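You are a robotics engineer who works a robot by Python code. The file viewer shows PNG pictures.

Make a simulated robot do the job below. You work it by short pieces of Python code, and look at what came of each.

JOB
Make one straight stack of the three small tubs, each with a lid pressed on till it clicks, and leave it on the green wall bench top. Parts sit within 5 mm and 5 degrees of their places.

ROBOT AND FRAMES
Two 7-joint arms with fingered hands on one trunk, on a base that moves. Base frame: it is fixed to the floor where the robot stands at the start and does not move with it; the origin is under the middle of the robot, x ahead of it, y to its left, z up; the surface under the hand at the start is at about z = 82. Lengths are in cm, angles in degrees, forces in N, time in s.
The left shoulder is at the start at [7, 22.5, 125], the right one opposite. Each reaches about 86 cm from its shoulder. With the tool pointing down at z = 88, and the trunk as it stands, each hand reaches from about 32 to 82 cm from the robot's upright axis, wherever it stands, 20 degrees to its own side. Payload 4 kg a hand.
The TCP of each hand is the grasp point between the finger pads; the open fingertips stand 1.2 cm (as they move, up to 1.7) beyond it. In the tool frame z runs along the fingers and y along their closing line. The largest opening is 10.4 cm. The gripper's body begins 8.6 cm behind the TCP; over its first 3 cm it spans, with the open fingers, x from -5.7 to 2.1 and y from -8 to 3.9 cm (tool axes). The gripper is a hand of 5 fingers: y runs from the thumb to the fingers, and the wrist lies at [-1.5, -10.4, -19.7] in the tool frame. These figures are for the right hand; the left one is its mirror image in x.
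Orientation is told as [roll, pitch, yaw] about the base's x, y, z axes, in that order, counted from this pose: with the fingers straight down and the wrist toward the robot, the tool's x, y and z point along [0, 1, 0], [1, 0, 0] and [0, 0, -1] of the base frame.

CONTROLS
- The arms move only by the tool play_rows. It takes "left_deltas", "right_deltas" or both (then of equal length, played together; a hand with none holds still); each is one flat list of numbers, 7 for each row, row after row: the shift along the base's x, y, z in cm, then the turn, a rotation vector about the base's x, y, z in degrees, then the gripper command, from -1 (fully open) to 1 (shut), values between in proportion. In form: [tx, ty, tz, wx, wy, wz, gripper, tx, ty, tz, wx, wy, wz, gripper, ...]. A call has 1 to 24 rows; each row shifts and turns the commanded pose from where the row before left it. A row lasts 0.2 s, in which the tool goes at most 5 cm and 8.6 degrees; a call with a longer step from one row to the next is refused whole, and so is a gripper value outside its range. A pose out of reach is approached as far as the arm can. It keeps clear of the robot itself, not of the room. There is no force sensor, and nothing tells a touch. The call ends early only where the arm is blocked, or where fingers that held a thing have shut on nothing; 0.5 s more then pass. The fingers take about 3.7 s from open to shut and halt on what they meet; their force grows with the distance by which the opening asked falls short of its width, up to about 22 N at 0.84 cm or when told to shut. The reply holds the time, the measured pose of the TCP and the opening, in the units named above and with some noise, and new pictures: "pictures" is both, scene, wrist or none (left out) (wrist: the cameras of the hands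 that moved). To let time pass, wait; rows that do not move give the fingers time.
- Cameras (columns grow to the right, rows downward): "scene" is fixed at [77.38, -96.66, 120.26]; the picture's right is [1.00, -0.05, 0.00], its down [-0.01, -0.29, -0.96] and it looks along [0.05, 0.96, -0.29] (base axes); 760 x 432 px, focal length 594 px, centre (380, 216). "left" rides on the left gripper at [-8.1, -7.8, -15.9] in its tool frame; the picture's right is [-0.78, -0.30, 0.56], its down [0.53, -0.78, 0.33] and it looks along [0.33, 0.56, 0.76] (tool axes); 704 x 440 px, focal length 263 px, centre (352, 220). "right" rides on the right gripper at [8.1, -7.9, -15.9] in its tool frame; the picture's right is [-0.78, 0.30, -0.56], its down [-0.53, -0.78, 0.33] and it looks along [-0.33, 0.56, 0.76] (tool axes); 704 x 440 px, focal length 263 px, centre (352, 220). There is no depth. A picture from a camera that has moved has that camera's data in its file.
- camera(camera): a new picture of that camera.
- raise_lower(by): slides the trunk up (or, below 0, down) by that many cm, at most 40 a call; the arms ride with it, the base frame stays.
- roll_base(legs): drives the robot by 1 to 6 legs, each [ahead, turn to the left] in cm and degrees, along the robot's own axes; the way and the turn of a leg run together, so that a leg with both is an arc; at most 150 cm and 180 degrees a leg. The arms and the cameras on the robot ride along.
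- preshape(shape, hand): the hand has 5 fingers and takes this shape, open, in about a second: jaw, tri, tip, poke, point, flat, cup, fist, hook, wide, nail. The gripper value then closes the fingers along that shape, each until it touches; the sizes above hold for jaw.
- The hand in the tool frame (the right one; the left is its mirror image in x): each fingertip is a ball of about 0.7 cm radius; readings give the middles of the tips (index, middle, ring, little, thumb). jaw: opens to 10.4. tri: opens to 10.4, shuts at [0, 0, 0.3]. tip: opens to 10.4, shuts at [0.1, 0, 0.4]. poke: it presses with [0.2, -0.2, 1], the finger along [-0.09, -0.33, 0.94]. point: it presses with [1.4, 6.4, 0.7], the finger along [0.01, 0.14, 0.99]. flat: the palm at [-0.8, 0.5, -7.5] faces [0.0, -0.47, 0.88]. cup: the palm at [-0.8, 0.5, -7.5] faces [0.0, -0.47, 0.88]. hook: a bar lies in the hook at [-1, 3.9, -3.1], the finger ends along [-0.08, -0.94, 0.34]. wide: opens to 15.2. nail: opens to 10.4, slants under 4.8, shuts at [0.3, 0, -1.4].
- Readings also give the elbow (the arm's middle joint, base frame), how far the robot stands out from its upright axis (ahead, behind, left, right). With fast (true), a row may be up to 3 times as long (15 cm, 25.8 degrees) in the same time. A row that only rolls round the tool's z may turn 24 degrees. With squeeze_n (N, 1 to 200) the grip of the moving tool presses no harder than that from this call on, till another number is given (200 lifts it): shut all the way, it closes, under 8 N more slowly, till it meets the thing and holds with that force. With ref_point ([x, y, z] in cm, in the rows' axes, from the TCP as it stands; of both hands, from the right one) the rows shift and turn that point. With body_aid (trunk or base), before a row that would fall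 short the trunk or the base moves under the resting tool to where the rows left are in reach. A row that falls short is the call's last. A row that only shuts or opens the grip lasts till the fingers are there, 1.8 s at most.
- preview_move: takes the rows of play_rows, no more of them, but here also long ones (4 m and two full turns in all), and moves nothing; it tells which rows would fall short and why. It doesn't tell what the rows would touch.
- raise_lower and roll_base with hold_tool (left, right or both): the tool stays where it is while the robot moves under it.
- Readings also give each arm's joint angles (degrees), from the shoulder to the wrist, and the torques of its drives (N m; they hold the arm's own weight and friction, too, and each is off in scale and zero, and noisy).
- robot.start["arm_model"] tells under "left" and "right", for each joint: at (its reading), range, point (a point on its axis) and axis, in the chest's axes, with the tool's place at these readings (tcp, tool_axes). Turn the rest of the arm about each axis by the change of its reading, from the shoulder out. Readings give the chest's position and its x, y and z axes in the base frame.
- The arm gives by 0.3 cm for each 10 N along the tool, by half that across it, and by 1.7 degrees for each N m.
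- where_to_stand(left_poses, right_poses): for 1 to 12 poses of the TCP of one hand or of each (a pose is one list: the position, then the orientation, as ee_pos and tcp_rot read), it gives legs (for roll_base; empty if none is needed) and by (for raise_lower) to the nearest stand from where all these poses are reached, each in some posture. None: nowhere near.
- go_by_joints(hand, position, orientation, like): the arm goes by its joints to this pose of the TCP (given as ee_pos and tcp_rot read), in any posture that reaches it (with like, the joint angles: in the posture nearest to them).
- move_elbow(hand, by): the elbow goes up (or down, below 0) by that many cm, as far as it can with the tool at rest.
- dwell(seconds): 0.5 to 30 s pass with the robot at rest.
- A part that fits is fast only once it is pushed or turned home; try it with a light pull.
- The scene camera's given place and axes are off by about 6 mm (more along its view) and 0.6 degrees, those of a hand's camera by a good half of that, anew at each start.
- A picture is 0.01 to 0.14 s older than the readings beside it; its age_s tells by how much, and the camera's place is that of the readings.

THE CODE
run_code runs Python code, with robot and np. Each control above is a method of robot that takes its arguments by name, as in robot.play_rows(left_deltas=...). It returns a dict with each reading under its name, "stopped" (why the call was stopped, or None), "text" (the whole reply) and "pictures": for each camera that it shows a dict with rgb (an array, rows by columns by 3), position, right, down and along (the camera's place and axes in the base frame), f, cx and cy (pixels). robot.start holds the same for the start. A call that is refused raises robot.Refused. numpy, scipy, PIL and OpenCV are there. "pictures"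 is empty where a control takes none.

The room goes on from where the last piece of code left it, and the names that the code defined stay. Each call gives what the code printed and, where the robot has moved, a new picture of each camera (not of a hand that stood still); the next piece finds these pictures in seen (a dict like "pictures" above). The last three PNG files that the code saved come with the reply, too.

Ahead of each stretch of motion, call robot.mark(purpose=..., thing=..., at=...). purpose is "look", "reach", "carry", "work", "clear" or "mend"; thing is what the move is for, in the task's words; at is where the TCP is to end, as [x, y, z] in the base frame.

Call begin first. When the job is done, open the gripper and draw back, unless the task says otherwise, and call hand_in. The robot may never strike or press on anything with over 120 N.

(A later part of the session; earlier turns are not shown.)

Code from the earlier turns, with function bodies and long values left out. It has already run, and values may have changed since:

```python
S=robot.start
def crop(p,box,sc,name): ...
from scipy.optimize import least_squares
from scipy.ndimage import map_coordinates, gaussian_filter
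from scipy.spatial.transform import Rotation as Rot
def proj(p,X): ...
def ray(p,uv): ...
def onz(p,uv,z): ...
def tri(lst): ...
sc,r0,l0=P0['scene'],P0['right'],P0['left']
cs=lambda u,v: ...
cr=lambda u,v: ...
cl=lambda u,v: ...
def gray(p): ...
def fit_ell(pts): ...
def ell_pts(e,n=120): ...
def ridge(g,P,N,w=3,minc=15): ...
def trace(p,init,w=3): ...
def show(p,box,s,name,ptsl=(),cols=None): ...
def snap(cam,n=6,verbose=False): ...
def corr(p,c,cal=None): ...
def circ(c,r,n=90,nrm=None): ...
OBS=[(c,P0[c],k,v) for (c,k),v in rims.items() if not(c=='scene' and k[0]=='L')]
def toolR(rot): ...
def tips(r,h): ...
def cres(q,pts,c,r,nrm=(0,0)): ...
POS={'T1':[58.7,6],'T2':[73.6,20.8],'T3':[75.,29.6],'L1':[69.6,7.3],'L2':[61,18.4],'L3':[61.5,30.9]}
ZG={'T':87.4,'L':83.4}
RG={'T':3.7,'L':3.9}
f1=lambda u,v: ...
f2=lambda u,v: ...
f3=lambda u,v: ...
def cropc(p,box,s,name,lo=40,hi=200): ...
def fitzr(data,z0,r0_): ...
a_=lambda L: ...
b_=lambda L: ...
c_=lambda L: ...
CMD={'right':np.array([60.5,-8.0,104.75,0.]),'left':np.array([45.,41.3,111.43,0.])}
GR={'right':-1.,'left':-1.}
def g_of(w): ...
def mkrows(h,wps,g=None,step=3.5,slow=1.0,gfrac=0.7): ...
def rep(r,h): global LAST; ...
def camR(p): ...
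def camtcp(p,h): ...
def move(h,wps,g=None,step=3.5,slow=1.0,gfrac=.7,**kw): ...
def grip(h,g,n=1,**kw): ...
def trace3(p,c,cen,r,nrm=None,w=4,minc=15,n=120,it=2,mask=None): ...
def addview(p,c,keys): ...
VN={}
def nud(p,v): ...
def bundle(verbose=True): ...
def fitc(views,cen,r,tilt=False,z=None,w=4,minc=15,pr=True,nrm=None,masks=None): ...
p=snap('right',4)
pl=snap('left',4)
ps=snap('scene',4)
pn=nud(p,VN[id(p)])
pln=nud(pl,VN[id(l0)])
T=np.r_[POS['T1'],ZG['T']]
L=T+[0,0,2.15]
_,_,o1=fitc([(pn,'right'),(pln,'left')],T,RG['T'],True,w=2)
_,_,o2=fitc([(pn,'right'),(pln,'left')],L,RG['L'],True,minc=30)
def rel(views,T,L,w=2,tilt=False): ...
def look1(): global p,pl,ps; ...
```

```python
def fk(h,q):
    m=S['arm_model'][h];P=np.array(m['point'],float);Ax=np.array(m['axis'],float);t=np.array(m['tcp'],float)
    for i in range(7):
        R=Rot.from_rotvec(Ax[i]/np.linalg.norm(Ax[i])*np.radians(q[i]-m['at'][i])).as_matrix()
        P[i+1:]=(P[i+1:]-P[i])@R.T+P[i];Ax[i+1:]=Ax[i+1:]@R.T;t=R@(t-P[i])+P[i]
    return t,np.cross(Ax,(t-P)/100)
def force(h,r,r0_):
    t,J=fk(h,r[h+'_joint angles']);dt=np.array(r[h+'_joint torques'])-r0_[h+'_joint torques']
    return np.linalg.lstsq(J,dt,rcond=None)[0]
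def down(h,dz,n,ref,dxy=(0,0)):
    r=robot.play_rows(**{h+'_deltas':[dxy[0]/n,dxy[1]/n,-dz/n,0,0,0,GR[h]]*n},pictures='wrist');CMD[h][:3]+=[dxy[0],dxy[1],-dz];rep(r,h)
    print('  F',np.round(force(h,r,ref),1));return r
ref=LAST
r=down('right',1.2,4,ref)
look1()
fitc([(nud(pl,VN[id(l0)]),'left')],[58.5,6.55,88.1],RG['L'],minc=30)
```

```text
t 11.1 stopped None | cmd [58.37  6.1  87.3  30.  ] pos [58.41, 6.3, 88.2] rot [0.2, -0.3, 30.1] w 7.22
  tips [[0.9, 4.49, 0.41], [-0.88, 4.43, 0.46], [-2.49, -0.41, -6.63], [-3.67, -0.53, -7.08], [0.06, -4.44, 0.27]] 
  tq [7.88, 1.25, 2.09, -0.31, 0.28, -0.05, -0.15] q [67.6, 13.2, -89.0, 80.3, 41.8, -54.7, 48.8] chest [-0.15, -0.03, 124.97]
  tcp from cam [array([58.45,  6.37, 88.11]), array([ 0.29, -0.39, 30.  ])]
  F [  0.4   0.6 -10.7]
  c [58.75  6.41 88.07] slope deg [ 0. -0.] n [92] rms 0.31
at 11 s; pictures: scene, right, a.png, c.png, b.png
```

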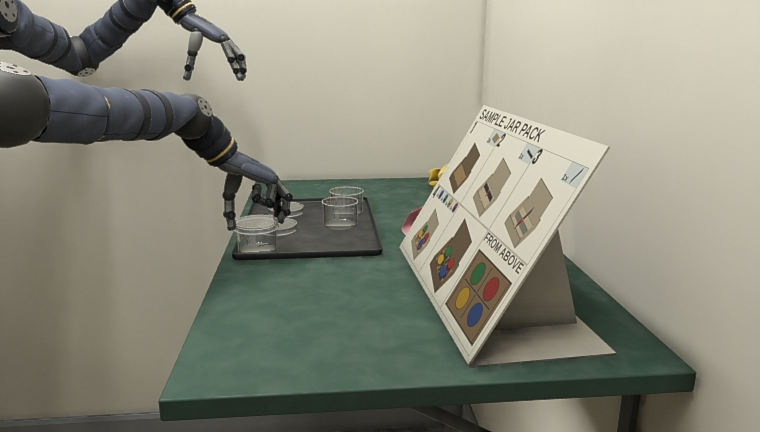

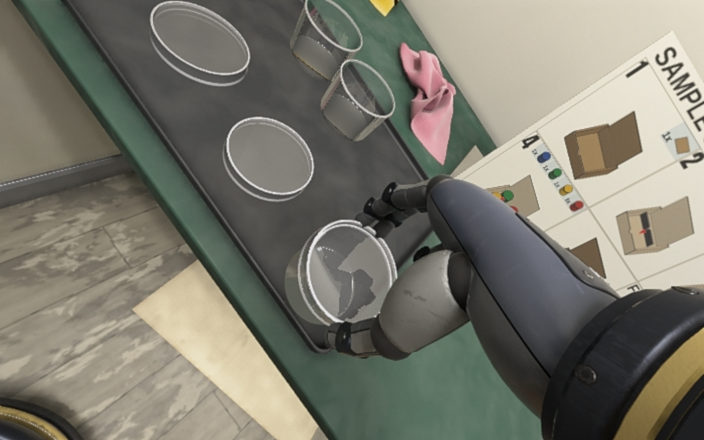

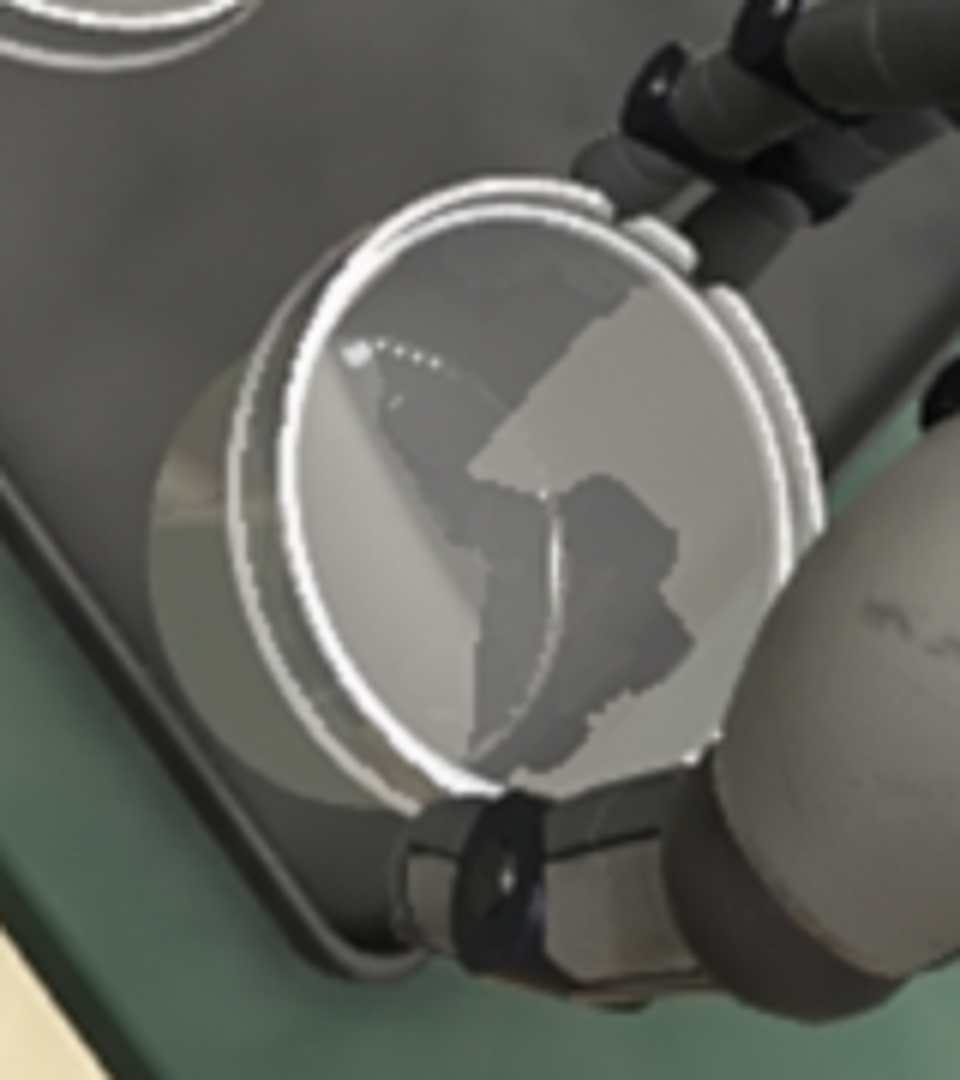

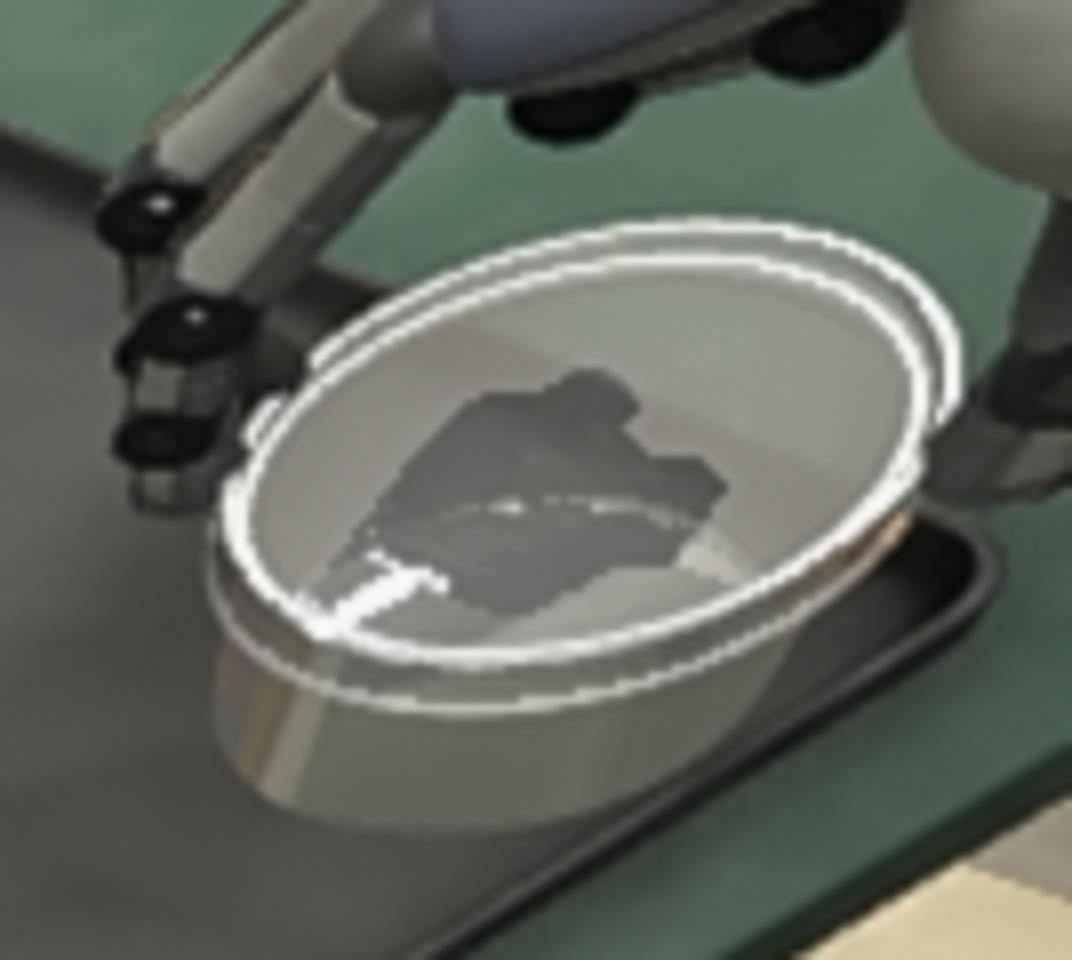

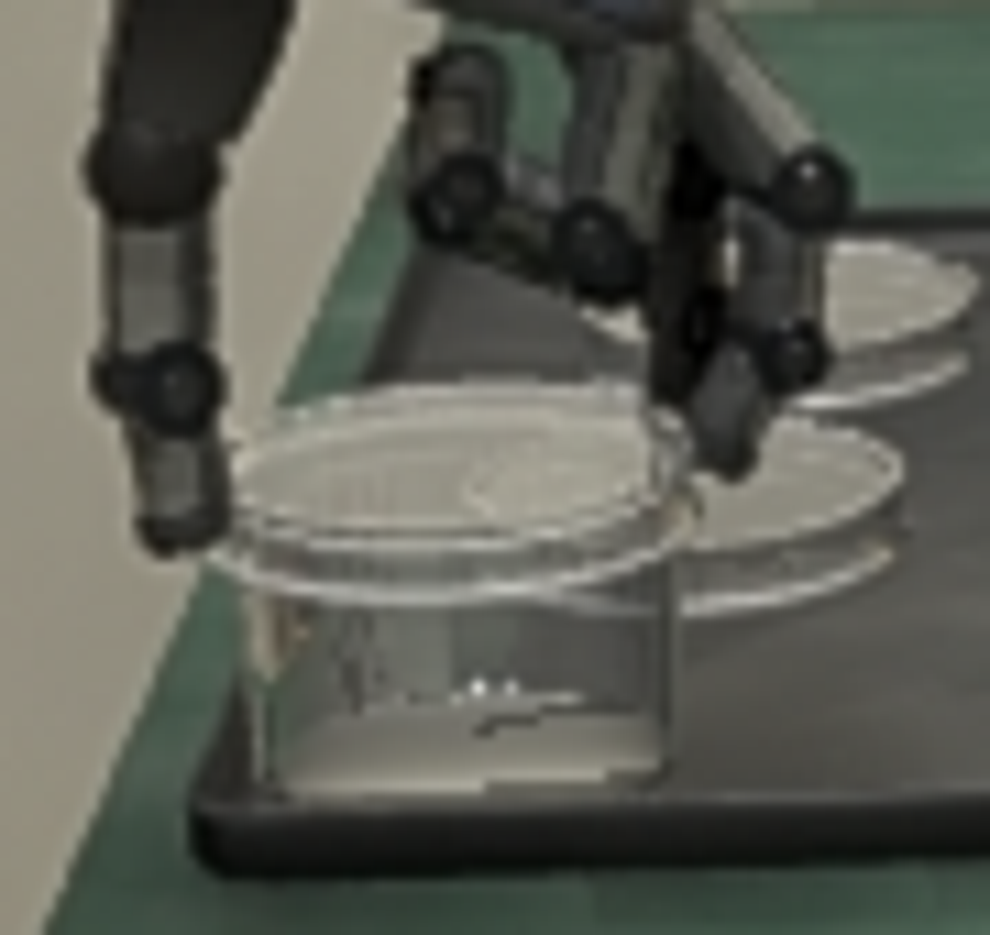

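```python
def gapfit(p,c,L,dz0=.4,name=None,box=None):
    # lid's top ring and the tub's rim seen through it, by ridge brightness
    q=corr(p,c);g=gray(p);g=gaussian_filter(g,.6)-gaussian_filter(g,2.)
    sam=lambda P:np.clip(map_coordinates(g,[P[:,1],P[:,0]],order=3,mode='nearest'),-10,45)
    from scipy.optimize import minimize
    L,_,_=fitc([(p,c)],L,RG['L'],minc=30,pr=False,w=3)
    s=np.linspace(0,2*np.pi,120,endpoint=False);d=L[:2]-q['position'][:2];d/=np.linalg.norm(d);far=(np.cos(s)*d[0]+np.sin(s)*d[1])
    r_=minimize(lambda x:-sam(proj(q,circ(x[:3],RG['L'],120))).mean()-.7*sam(proj(q,circ(x[:3]-[0,0,LOW[0]],LOW[1],120))[far<-.3]).mean(),L,method='Nelder-Mead',options=dict(initial_simplex=np.vstack([L,L+.08*np.eye(3)]),xatol=.002))
    L=r_.x;dzs=np.arange(-.1,1.3,.01);v=[sam(proj(q,circ(L-[0,0,z],RG['T'],120))[far>.3]).mean() for z in dzs];dz=dzs[int(np.argmax(v))]
    print(' ',c,'lid',np.round(L,2),'rim below lid ring',round(dz,2))
    if name: show(p,box,7,name,[proj(q,circ(L,RG['L'])),proj(q,circ(L-[0,0,dz],RG['T'])),proj(q,circ(L-[0,0,LOW[0]],LOW[1]))],[(255,0,0),(0,0,255),(0,200,0)])
    return L,dz
# lower ring from the close view of lids 2 and 3
pv=[o[1] for o in OBS if o[0]=='right' and o[2]=='L3'][0]
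D=[]
for k in('L1','L2','L3'):
    c0,_,_=fitc([(pv,'right')],np.r_[POS[k],ZG['L']],RG['L'],minc=40);q=corr(pv,'right');D.append(c0)
g=gray(pv);g=gaussian_filter(g,.6)-gaussian_filter(g,2.);s_=np.linspace(0,2*np.pi,120,endpoint=False)
def sc_(dz,rr):
    t=0
    for c0 in D:
        P=proj(q,circ(c0-[0,0,dz],rr,120));t+=np.clip(map_coordinates(g,[P[:,1],P[:,0]],order=1),-10,20).mean()
    return t
best=max((sc_(dz,rr),dz,rr) for dz in np.arange(.7,1.4,.02) for rr in np.arange(3.7,4.2,.01));print(best);LOW=best[1:]
gapfit(p,'right',[58.5,6.5,87.95]);gapfit(pl,'left',[58.75,6.45,88.1])
robot.mark(purpose='work',thing='first lid: press on till it clicks',at=[58.4,6.3,87.9])
r=down('right',1.2,4,ref)
look1()
gapfit(p,'right',[58.5,6.5,87.9],name='a.png',box=(270,200,410,350));gapfit(pl,'left',[58.9,6.4,87.9],name='c.png',box=(570,20,704,140))
```

```text
c [69.33  7.79 83.74] slope deg [-0. -0.] n [116] rms 0.11
  c [60.57 18.53 83.74] slope deg [-0. -0.] n [120] rms 0.11
  c [60.92 30.99 83.72] slope deg [ 0. -0.] n [63] rms 0.11
(np.float64(20.891476259844737), np.float64(1.0800000000000003), np.float64(4.009999999999994))
  right lid [58.45  6.53 88.1 ] rim below lid ring 0.41
  left lid [58.71  6.61 88.28] rim below lid ring 0.42
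t 12.3 stopped None | cmd [58.37  6.1  86.1  30.  ] pos [58.48, 6.2, 87.88] rot [0.2, -0.8, 30.1] w 7.22
  tips [[0.9, 4.49, 0.41], [-0.88, 4.35, 0.25], [-2.49, -0.41, -6.63], [-3.67, -0.53, -7.08], [-0.13, -4.55, 0.3]] 
  tq [1.79, 2.6, -3.46, -3.44, 0.99, -0.7, -0.34] q [67.1, 13.0, -88.9, 79.6, 41.1, -53.9, 48.7] chest [-0.31, -0.04, 124.96]
  tcp from cam [array([58.59,  6.25, 87.95]), array([ 0.26, -1.05, 29.98])]
  F [  5.    3.1 -26.9]
  right lid [58.54  6.38 88.14] rim below lid ring 0.41
  left lid [58.56  6.75 88.29] rim below lid ring 0.41
at 12 s; pictures: scene, b.png, a.png, c.png
```

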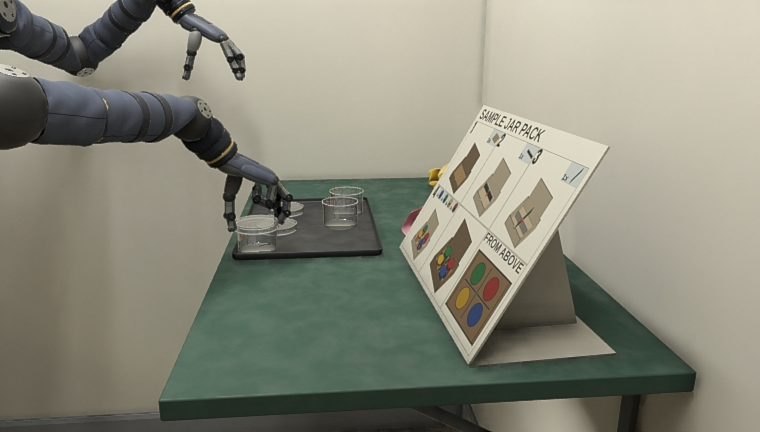

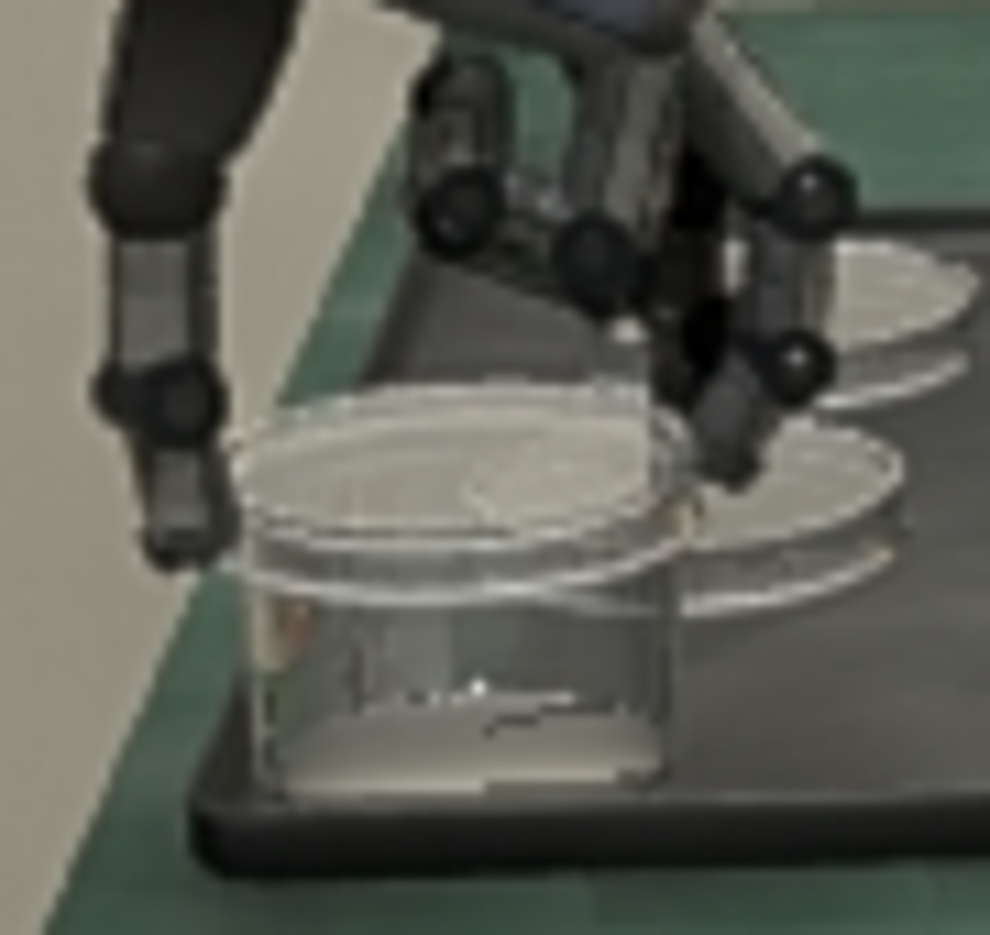

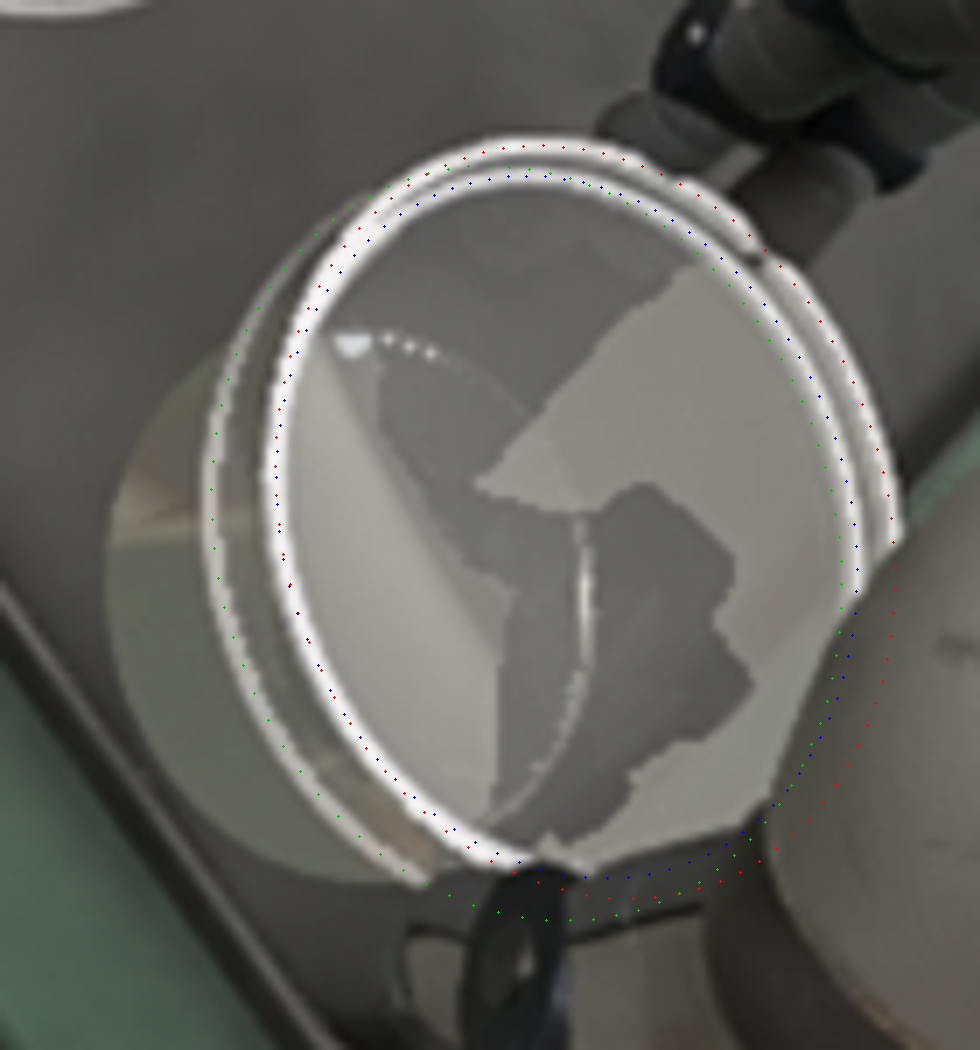

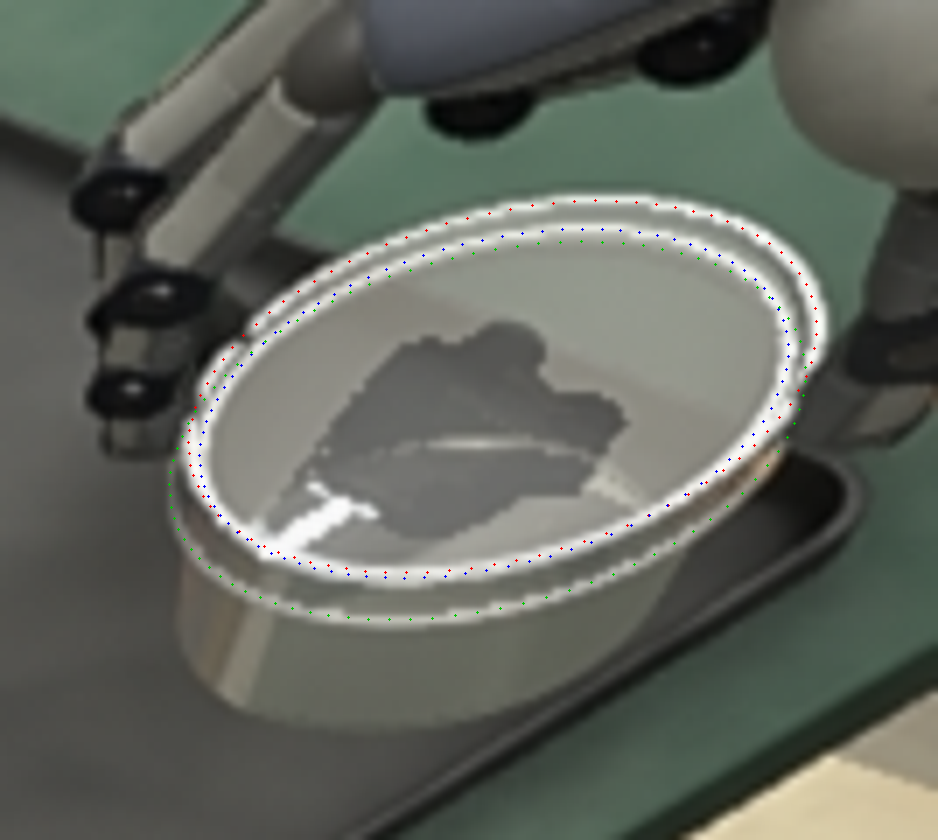

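```python
robot.mark(purpose='work',thing='first lid: check with a light pull',at=[58.4,6.1,88.6])
r=down('right',-2.5,4,ref)
look1()
gapfit(p,'right',[58.4,6.5,88.7],name='a.png',box=(270,200,410,350));gapfit(pl,'left',[58.5,6.5,88.7],name='c.png',box=(570,20,704,140))
```

```text
t 13.6 stopped None | cmd [58.37  6.1  88.6  30.  ] pos [58.32, 6.26, 88.54] rot [0.2, 0.0, 29.9] w 7.43
  tips [[0.96, 4.64, 0.35], [-0.95, 4.53, 0.37], [-2.49, -0.41, -6.63], [-3.67, -0.53, -7.08], [0.03, -4.29, 0.32]] 
  tq [14.12, 0.51, 5.98, 0.88, -0.57, 0.54, -0.24] q [67.8, 13.4, -88.3, 81.0, 42.2, -55.9, 48.5] chest [-0.03, -0.02, 124.95]
  tcp from cam [array([58.33,  6.28, 88.52]), array([ 0.18,  0.08, 29.87])]
  F [ 0.6 -0.3  0.7]
  right lid [58.48  6.52 88.38] rim below lid ring 0.48
  left lid [58.77  6.31 88.37] rim below lid ring 0.45
at 14 s; pictures: scene, right, left, b.png, a.png, c.png
```

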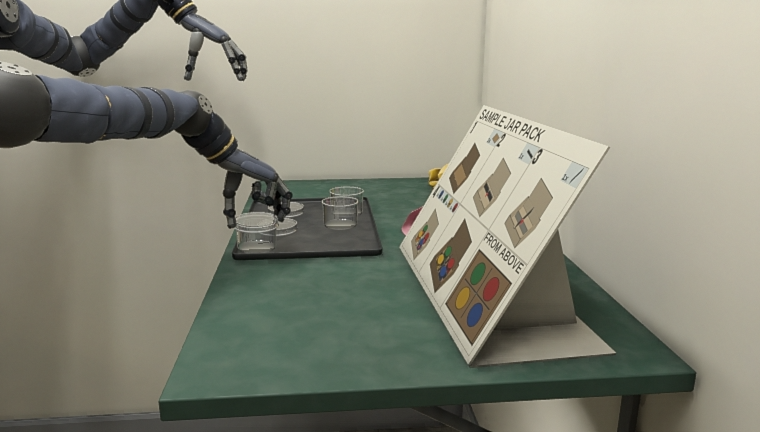

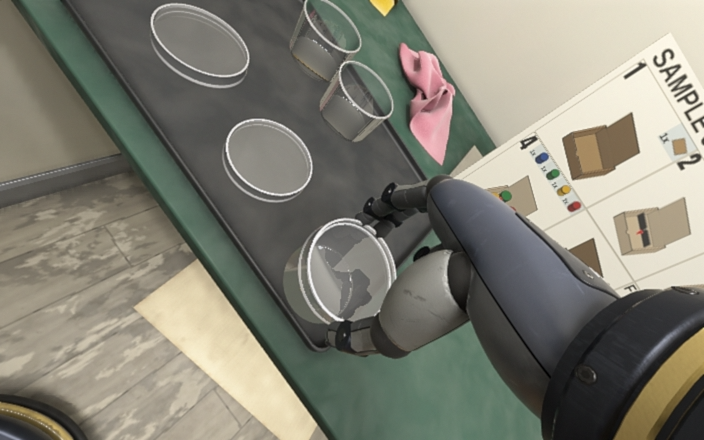

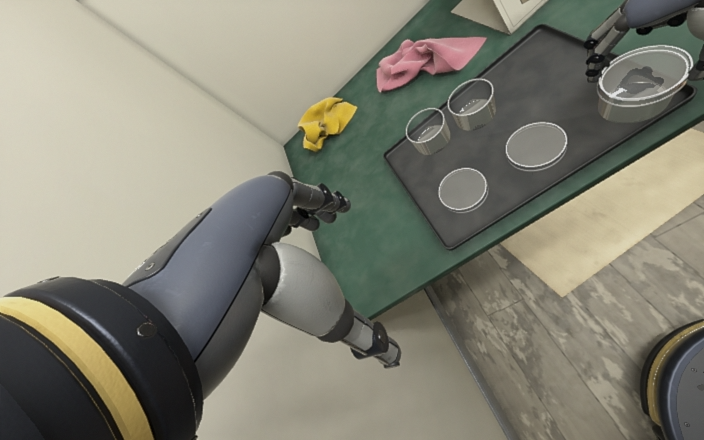

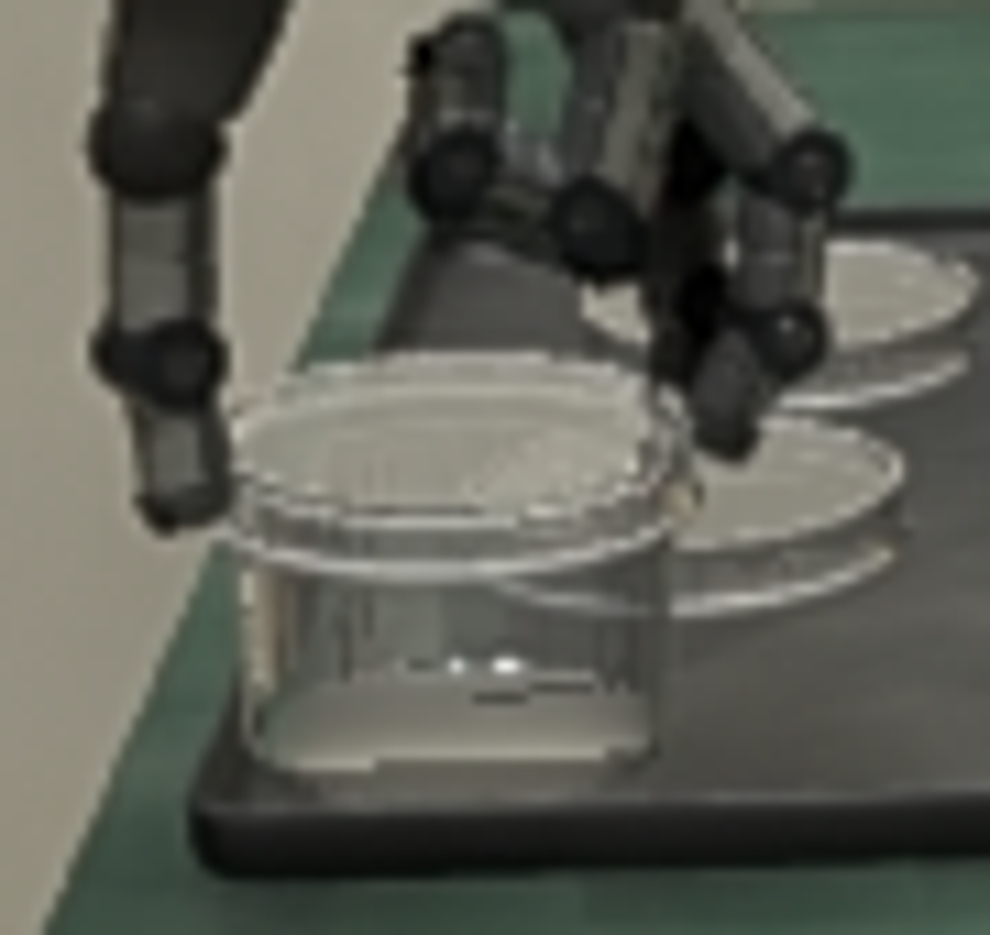

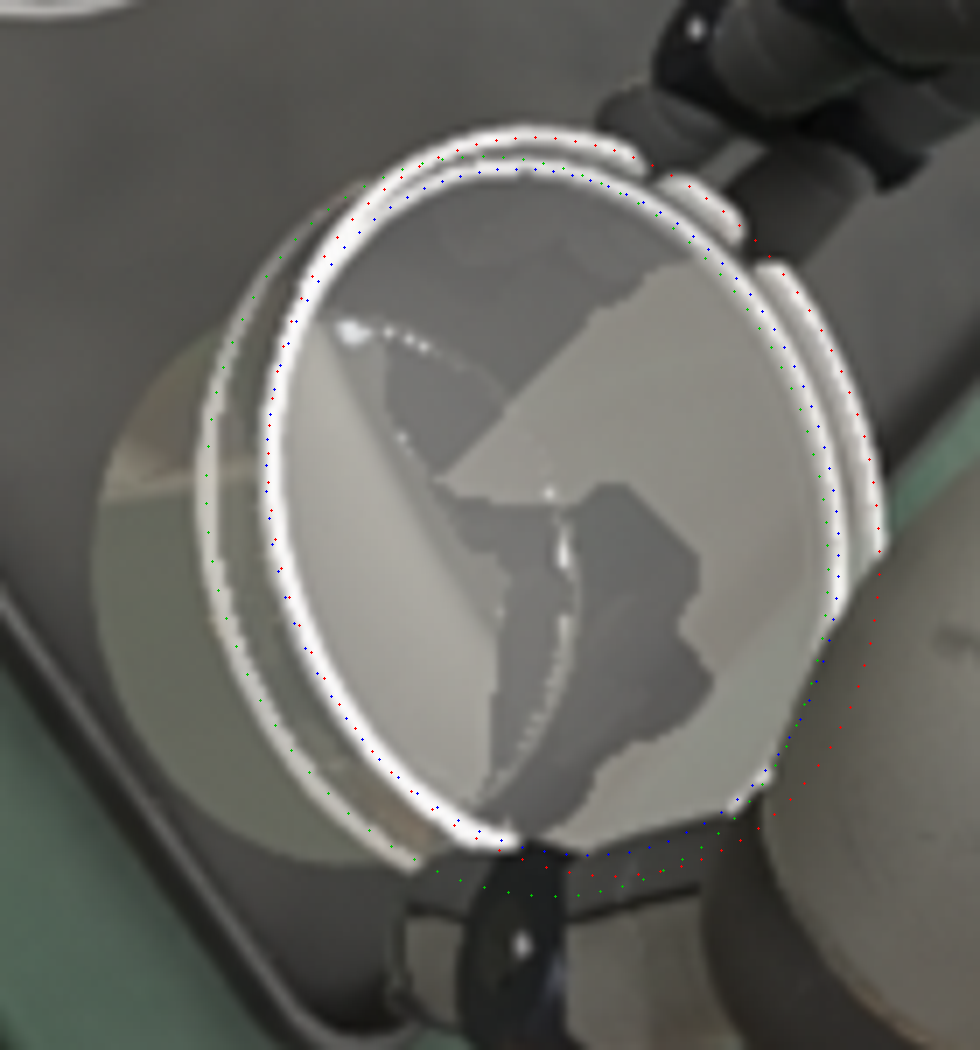

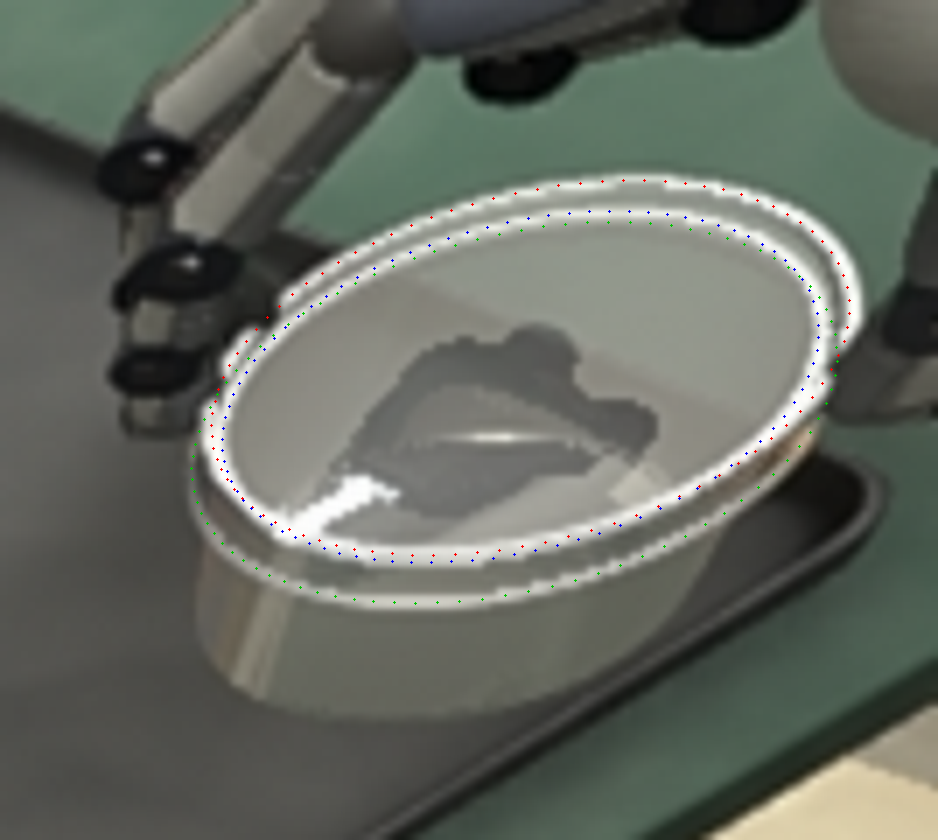

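```python
fitc([(p,'right')],[58.45,6.5,88.45],RG['L'],True,minc=30,w=2)
robot.mark(purpose='carry',thing='first closed tub to the bench top',at=[62,-7.5,87.7])
r=move('right',[[58.45,5.9,90.6,30],[59.2,2.5,91.6,29],[61.5,-5.8,90.6,25.5],[62,-7.5,88.4,25]],step=3,slow=.7)
ref=r
p=snap('right',4);ps=snap('scene',4)
gapfit(p,'right',[62.1,-7.1,88.2],name='a.png',box=(270,200,410,350));crop(ps,(215,190,330,300),9,'b.png')
```

```text
c [58.52  6.5  88.33] slope deg [-0.7  1. ] n [73] rms 0.26
t 15.8 stopped None | cmd [62.  -7.5 88.4 25. ] pos [62.05, -7.31, 88.41] rot [0.0, 0.2, 25.3] w 7.33
  tips [[0.86, 4.41, 0.42], [-0.95, 4.53, 0.37], [-2.49, -0.41, -6.63], [-3.67, -0.53, -7.08], [-0.14, -4.32, 0.34]] 
  tq [13.55, 2.13, 6.7, 0.34, -0.76, 0.58, -0.17] q [68.3, 30.0, -87.4, 84.4, 48.6, -49.5, 40.8] chest [0.0, -0.03, 124.95]
  tcp from cam [array([62.05, -7.37, 88.26]), array([ 0.23,  0.08, 25.28])]
  right lid [62.25 -7.22 88.1 ] rim below lid ring 0.46
at 16 s; pictures: scene, right, a.png, b.png
```

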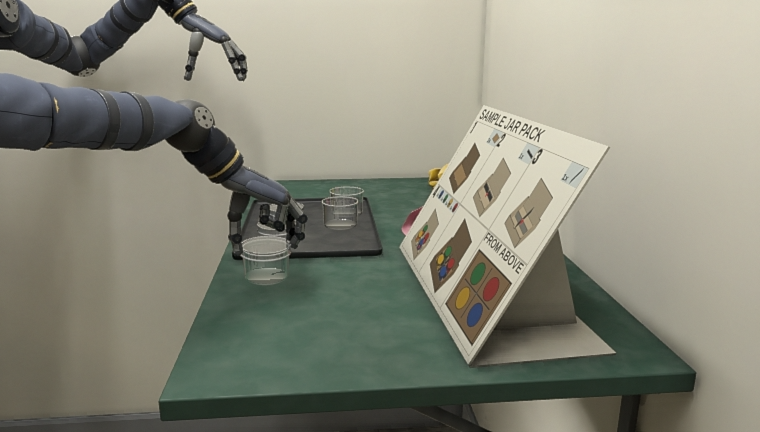

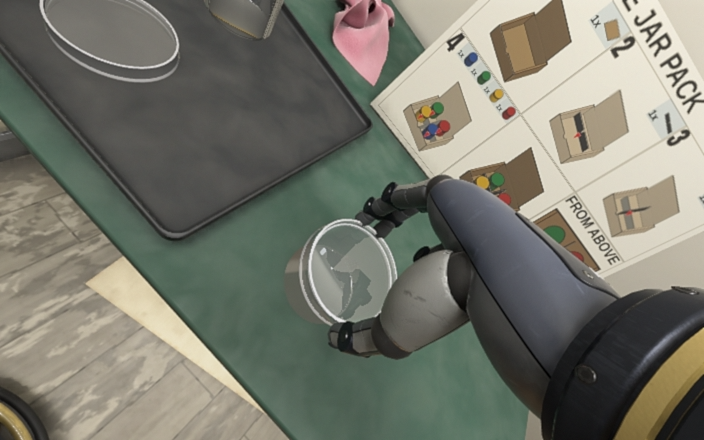

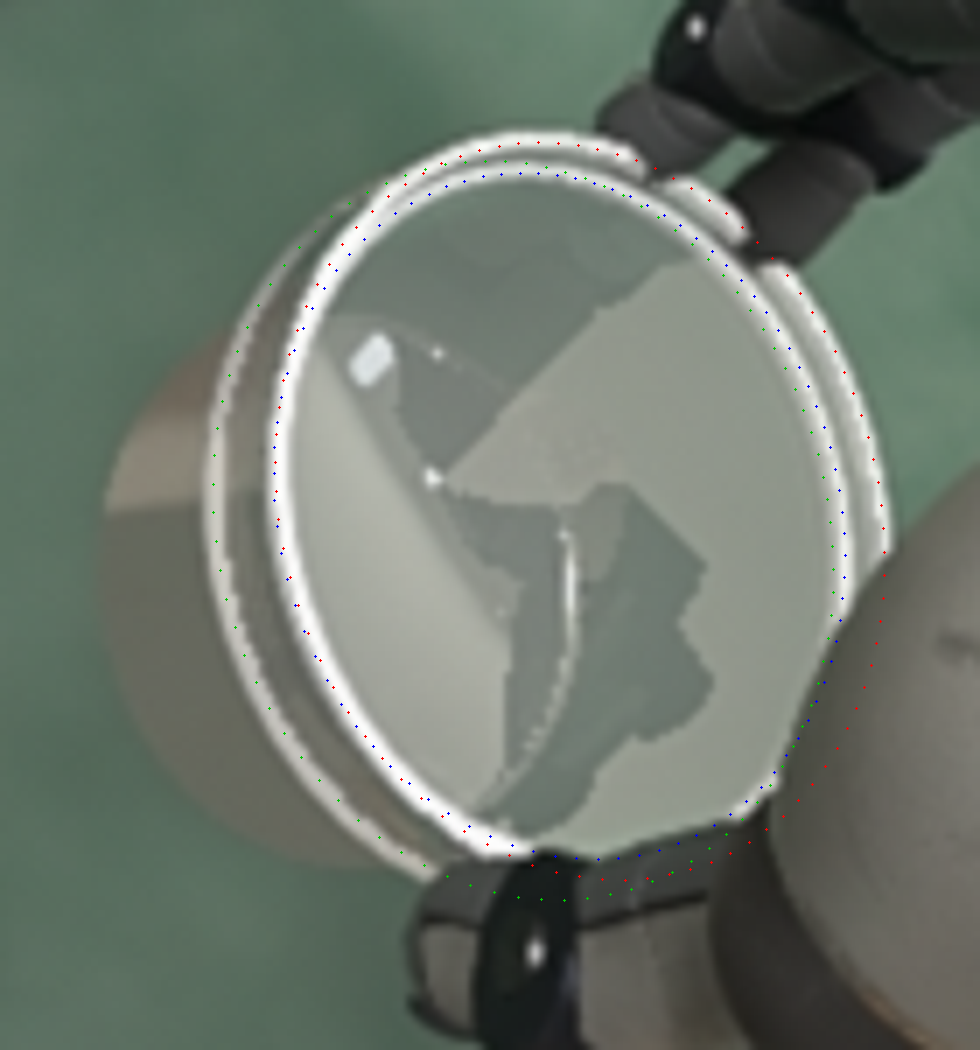

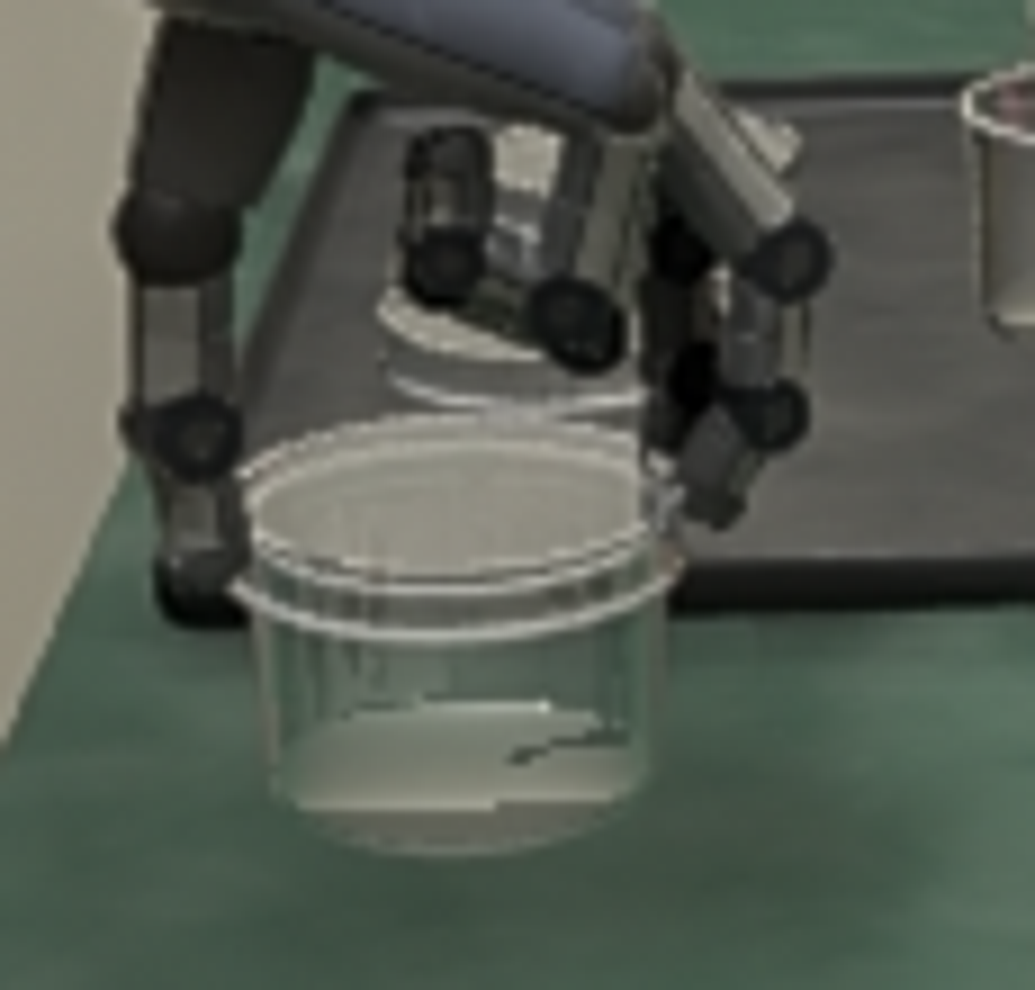

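```python
r=down('right',0.9,3,ref)
p=snap('right',4);ps=snap('scene',4)
gapfit(p,'right',[62.25,-7.2,87.6],name='a.png',box=(270,200,410,350));crop(ps,(215,190,330,300),9,'b.png')
```

```text
t 16.9 stopped None | cmd [62.  -7.5 87.5 25. ] pos [62.09, -7.25, 87.78] rot [0.1, -0.3, 25.3] w 7.26
  tips [[0.86, 4.41, 0.42], [-0.87, 4.4, 0.42], [-2.49, -0.41, -6.63], [-3.67, -0.53, -7.08], [-0.08, -4.37, 0.29]] 
  tq [11.85, 2.19, 5.29, 0.71, -0.6, 0.34, -0.2] q [67.5, 29.7, -87.4, 83.8, 47.6, -48.6, 41.0] chest [-0.08, -0.02, 124.95]
  tcp from cam [array([61.97, -7.22, 87.69]), array([ 0.22, -0.16, 25.34])]
  F [-2.2 -0.4 -1.7]
  right lid [62.07 -7.02 87.69] rim below lid ring 0.43
at 17 s; pictures: scene, right, a.png, b.png
```

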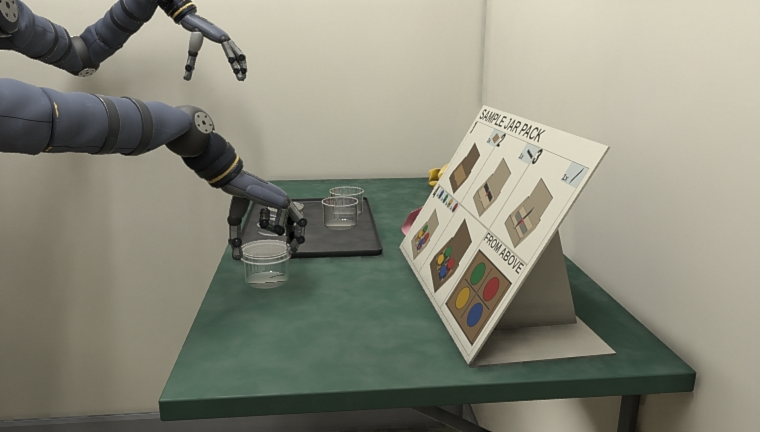

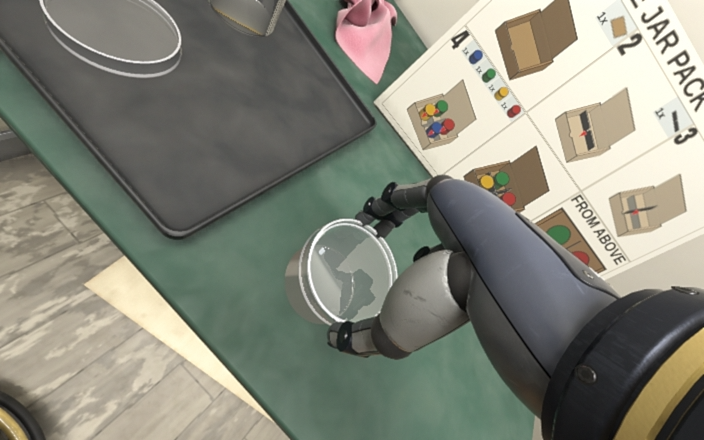

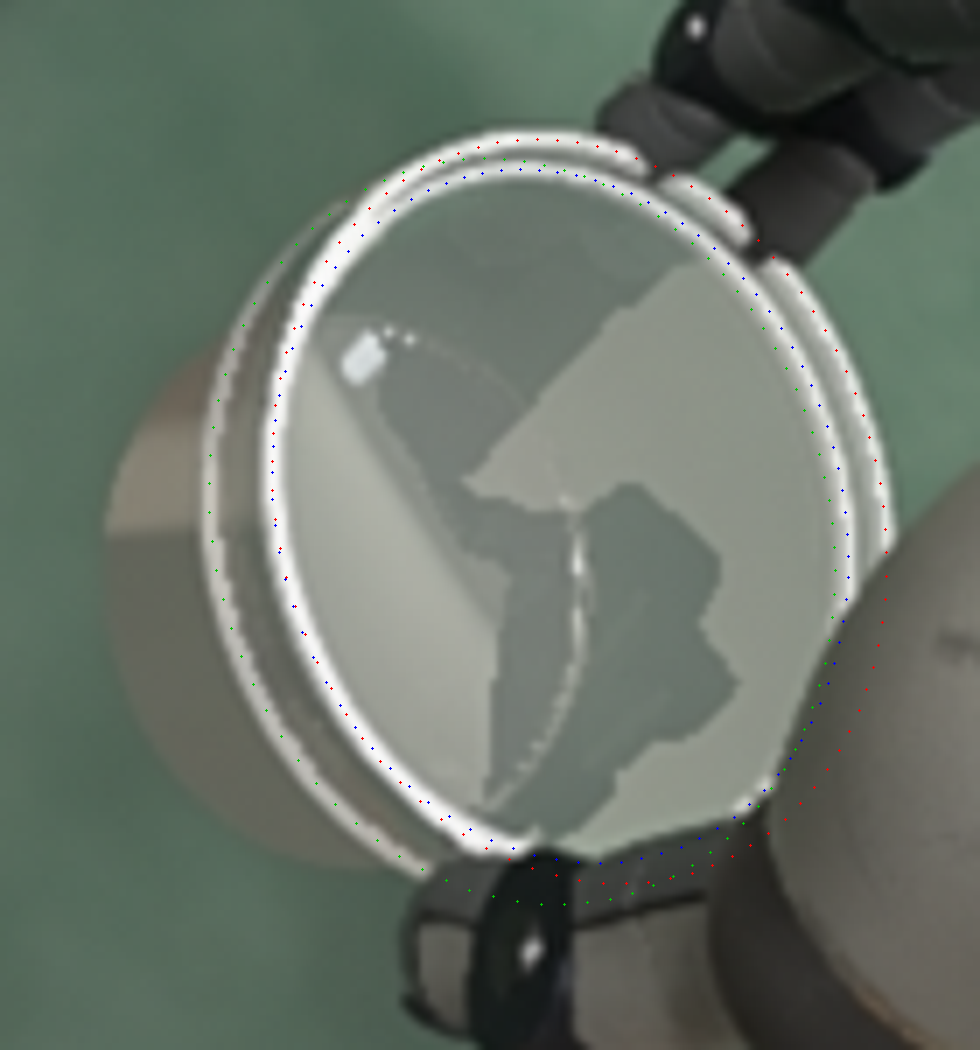

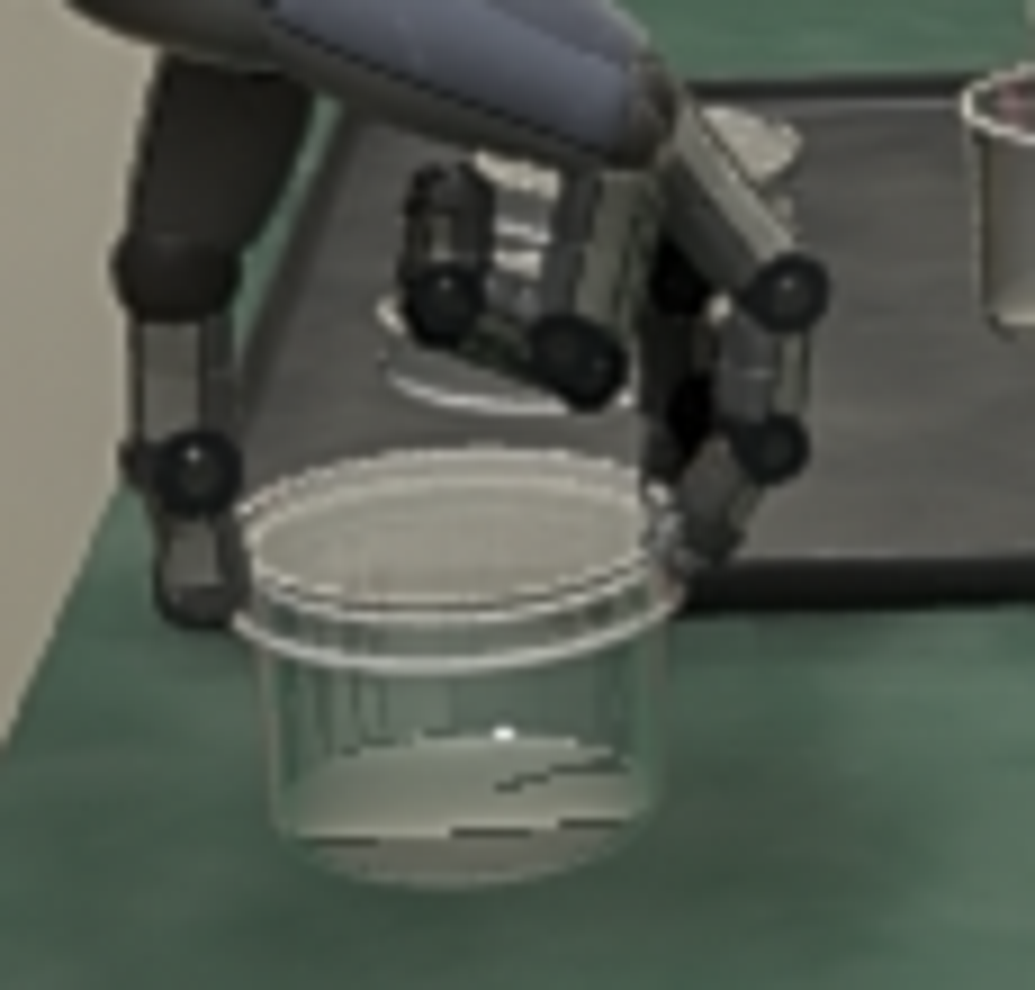

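```python
robot.mark(purpose='clear',thing='first closed tub',at=[54,-32,106])
r=grip('right',g_of(9.6))
if r['right_width']>9.2:
    r=move('right',[[62,-7.6,91.5,25],[60.5,-12,98,28],[54,-32,106,40]],step=4.5)
    robot.mark(purpose='reach',thing='second lid',at=[60.6,18.55,83.9])
    r=robot.preshape(shape='tri',hand='left')
    r=move('left',[[59,21,95,-7],[60.6,18.55,87,-8]],g=g_of(9.5),step=4.5)
    p=snap('left',4);pr_=snap('right',4)
    for k in('L2','L3','T2','T3'): print(k);fitc([(p,'left')],np.r_[POS[k],ZG[k[0]]],RG[k[0]],w=5,minc=40)
    gapfit(pr_,'right',[62.1,-7.05,87.7],name='a.png',box=(200,80,330,200))
```

```text
t 18.2 stopped None | cmd [62.  -7.5 87.5 25. ] pos [62.02, -7.32, 87.42] rot [0.0, 0.2, 25.2] w 9.51
  tips [[0.74, 5.57, 0.38], [-0.84, 5.55, 0.48], [-2.54, -0.56, -5.92], [-3.67, -0.72, -6.36], [0.0, -5.54, 0.31]] 
  tq [14.05, 2.25, 7.28, 1.34, -0.57, 0.74, -0.22] q [67.4, 29.6, -87.5, 83.7, 47.8, -48.7, 40.9] chest [0.0, -0.03, 124.95]
  tcp from cam [array([62.04, -7.27, 87.43]), array([ 0.23,  0.14, 25.27])]
t 21.0 stopped None | cmd [ 54. -32. 106.  40.] pos [53.92, -32.09, 106.26] rot [-0.1, -0.1, 40.0] w 9.51
  tips [[0.86, 5.44, 0.35], [-0.84, 5.55, 0.48], [-2.34, -0.68, -5.46], [-3.64, -0.96, -6.22], [0.0, -5.54, 0.31]] 
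  tq [8.94, 2.93, 7.55, -2.21, 0.2, 0.76, -0.19] q [80.3, 72.0, -76.4, 101.7, 95.4, -58.4, -12.6] chest [-0.04, -0.05, 124.94]
  tcp from cam [array([ 53.92, -32.13, 106.14]), array([-0.07, -0.1 , 39.99])]
t 25.1 stopped None | cmd [60.6  18.55 87.   -8.  ] pos [60.66, 18.73, 86.97] rot [-0.1, 0.2, -7.9] w 9.18
  tips [[-0.88, 5.42, 0.38], [0.86, 5.48, 0.49], [2.46, -0.73, -5.53], [3.66, -0.85, -6.15], [-0.04, -5.54, 0.2]] 
  tq [12.99, 3.5, 5.41, 6.88, -0.45, 0.62, 0.14] q [35.9, 31.9, -41.8, 92.5, 28.1, -68.2, 30.7] chest [-0.01, -0.05, 124.94]
  tcp from cam [array([60.82, 18.61, 87.  ]), array([-0.12,  0.08, -7.81])]
L2
  c [60.83 18.48 83.6 ] slope deg [ 0. -0.] n [115] rms 0.13
L3
  c [61.23 31.18 83.31] slope deg [-0. -0.] n [79] rms 0.17
T2
  c [73.92 21.15 87.29] slope deg [ 0. -0.] n [56] rms 0.19
T3
numpy/_core/_methods.py:222: RuntimeWarning: Degrees of freedom <= 0 for slice
  ret = _var(a, axis=axis, dtype=dtype, out=out, ddof=ddof,
numpy/_core/_methods.py:180: RuntimeWarning: invalid value encountered in divide
  arrmean = um.true_divide(arrmean, div, out=arrmean,
numpy/_core/_methods.py:214: RuntimeWarning: invalid value encountered in scalar divide
  ret = ret.dtype.type(ret / rcount)
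  c [74.55 29.69 87.61] slope deg [0. 0.] n [0] rms nan
  right lid [63.09 -5.92 85.63] rim below lid ring -0.1
at 25 s; pictures: scene, right, left, a.png
```

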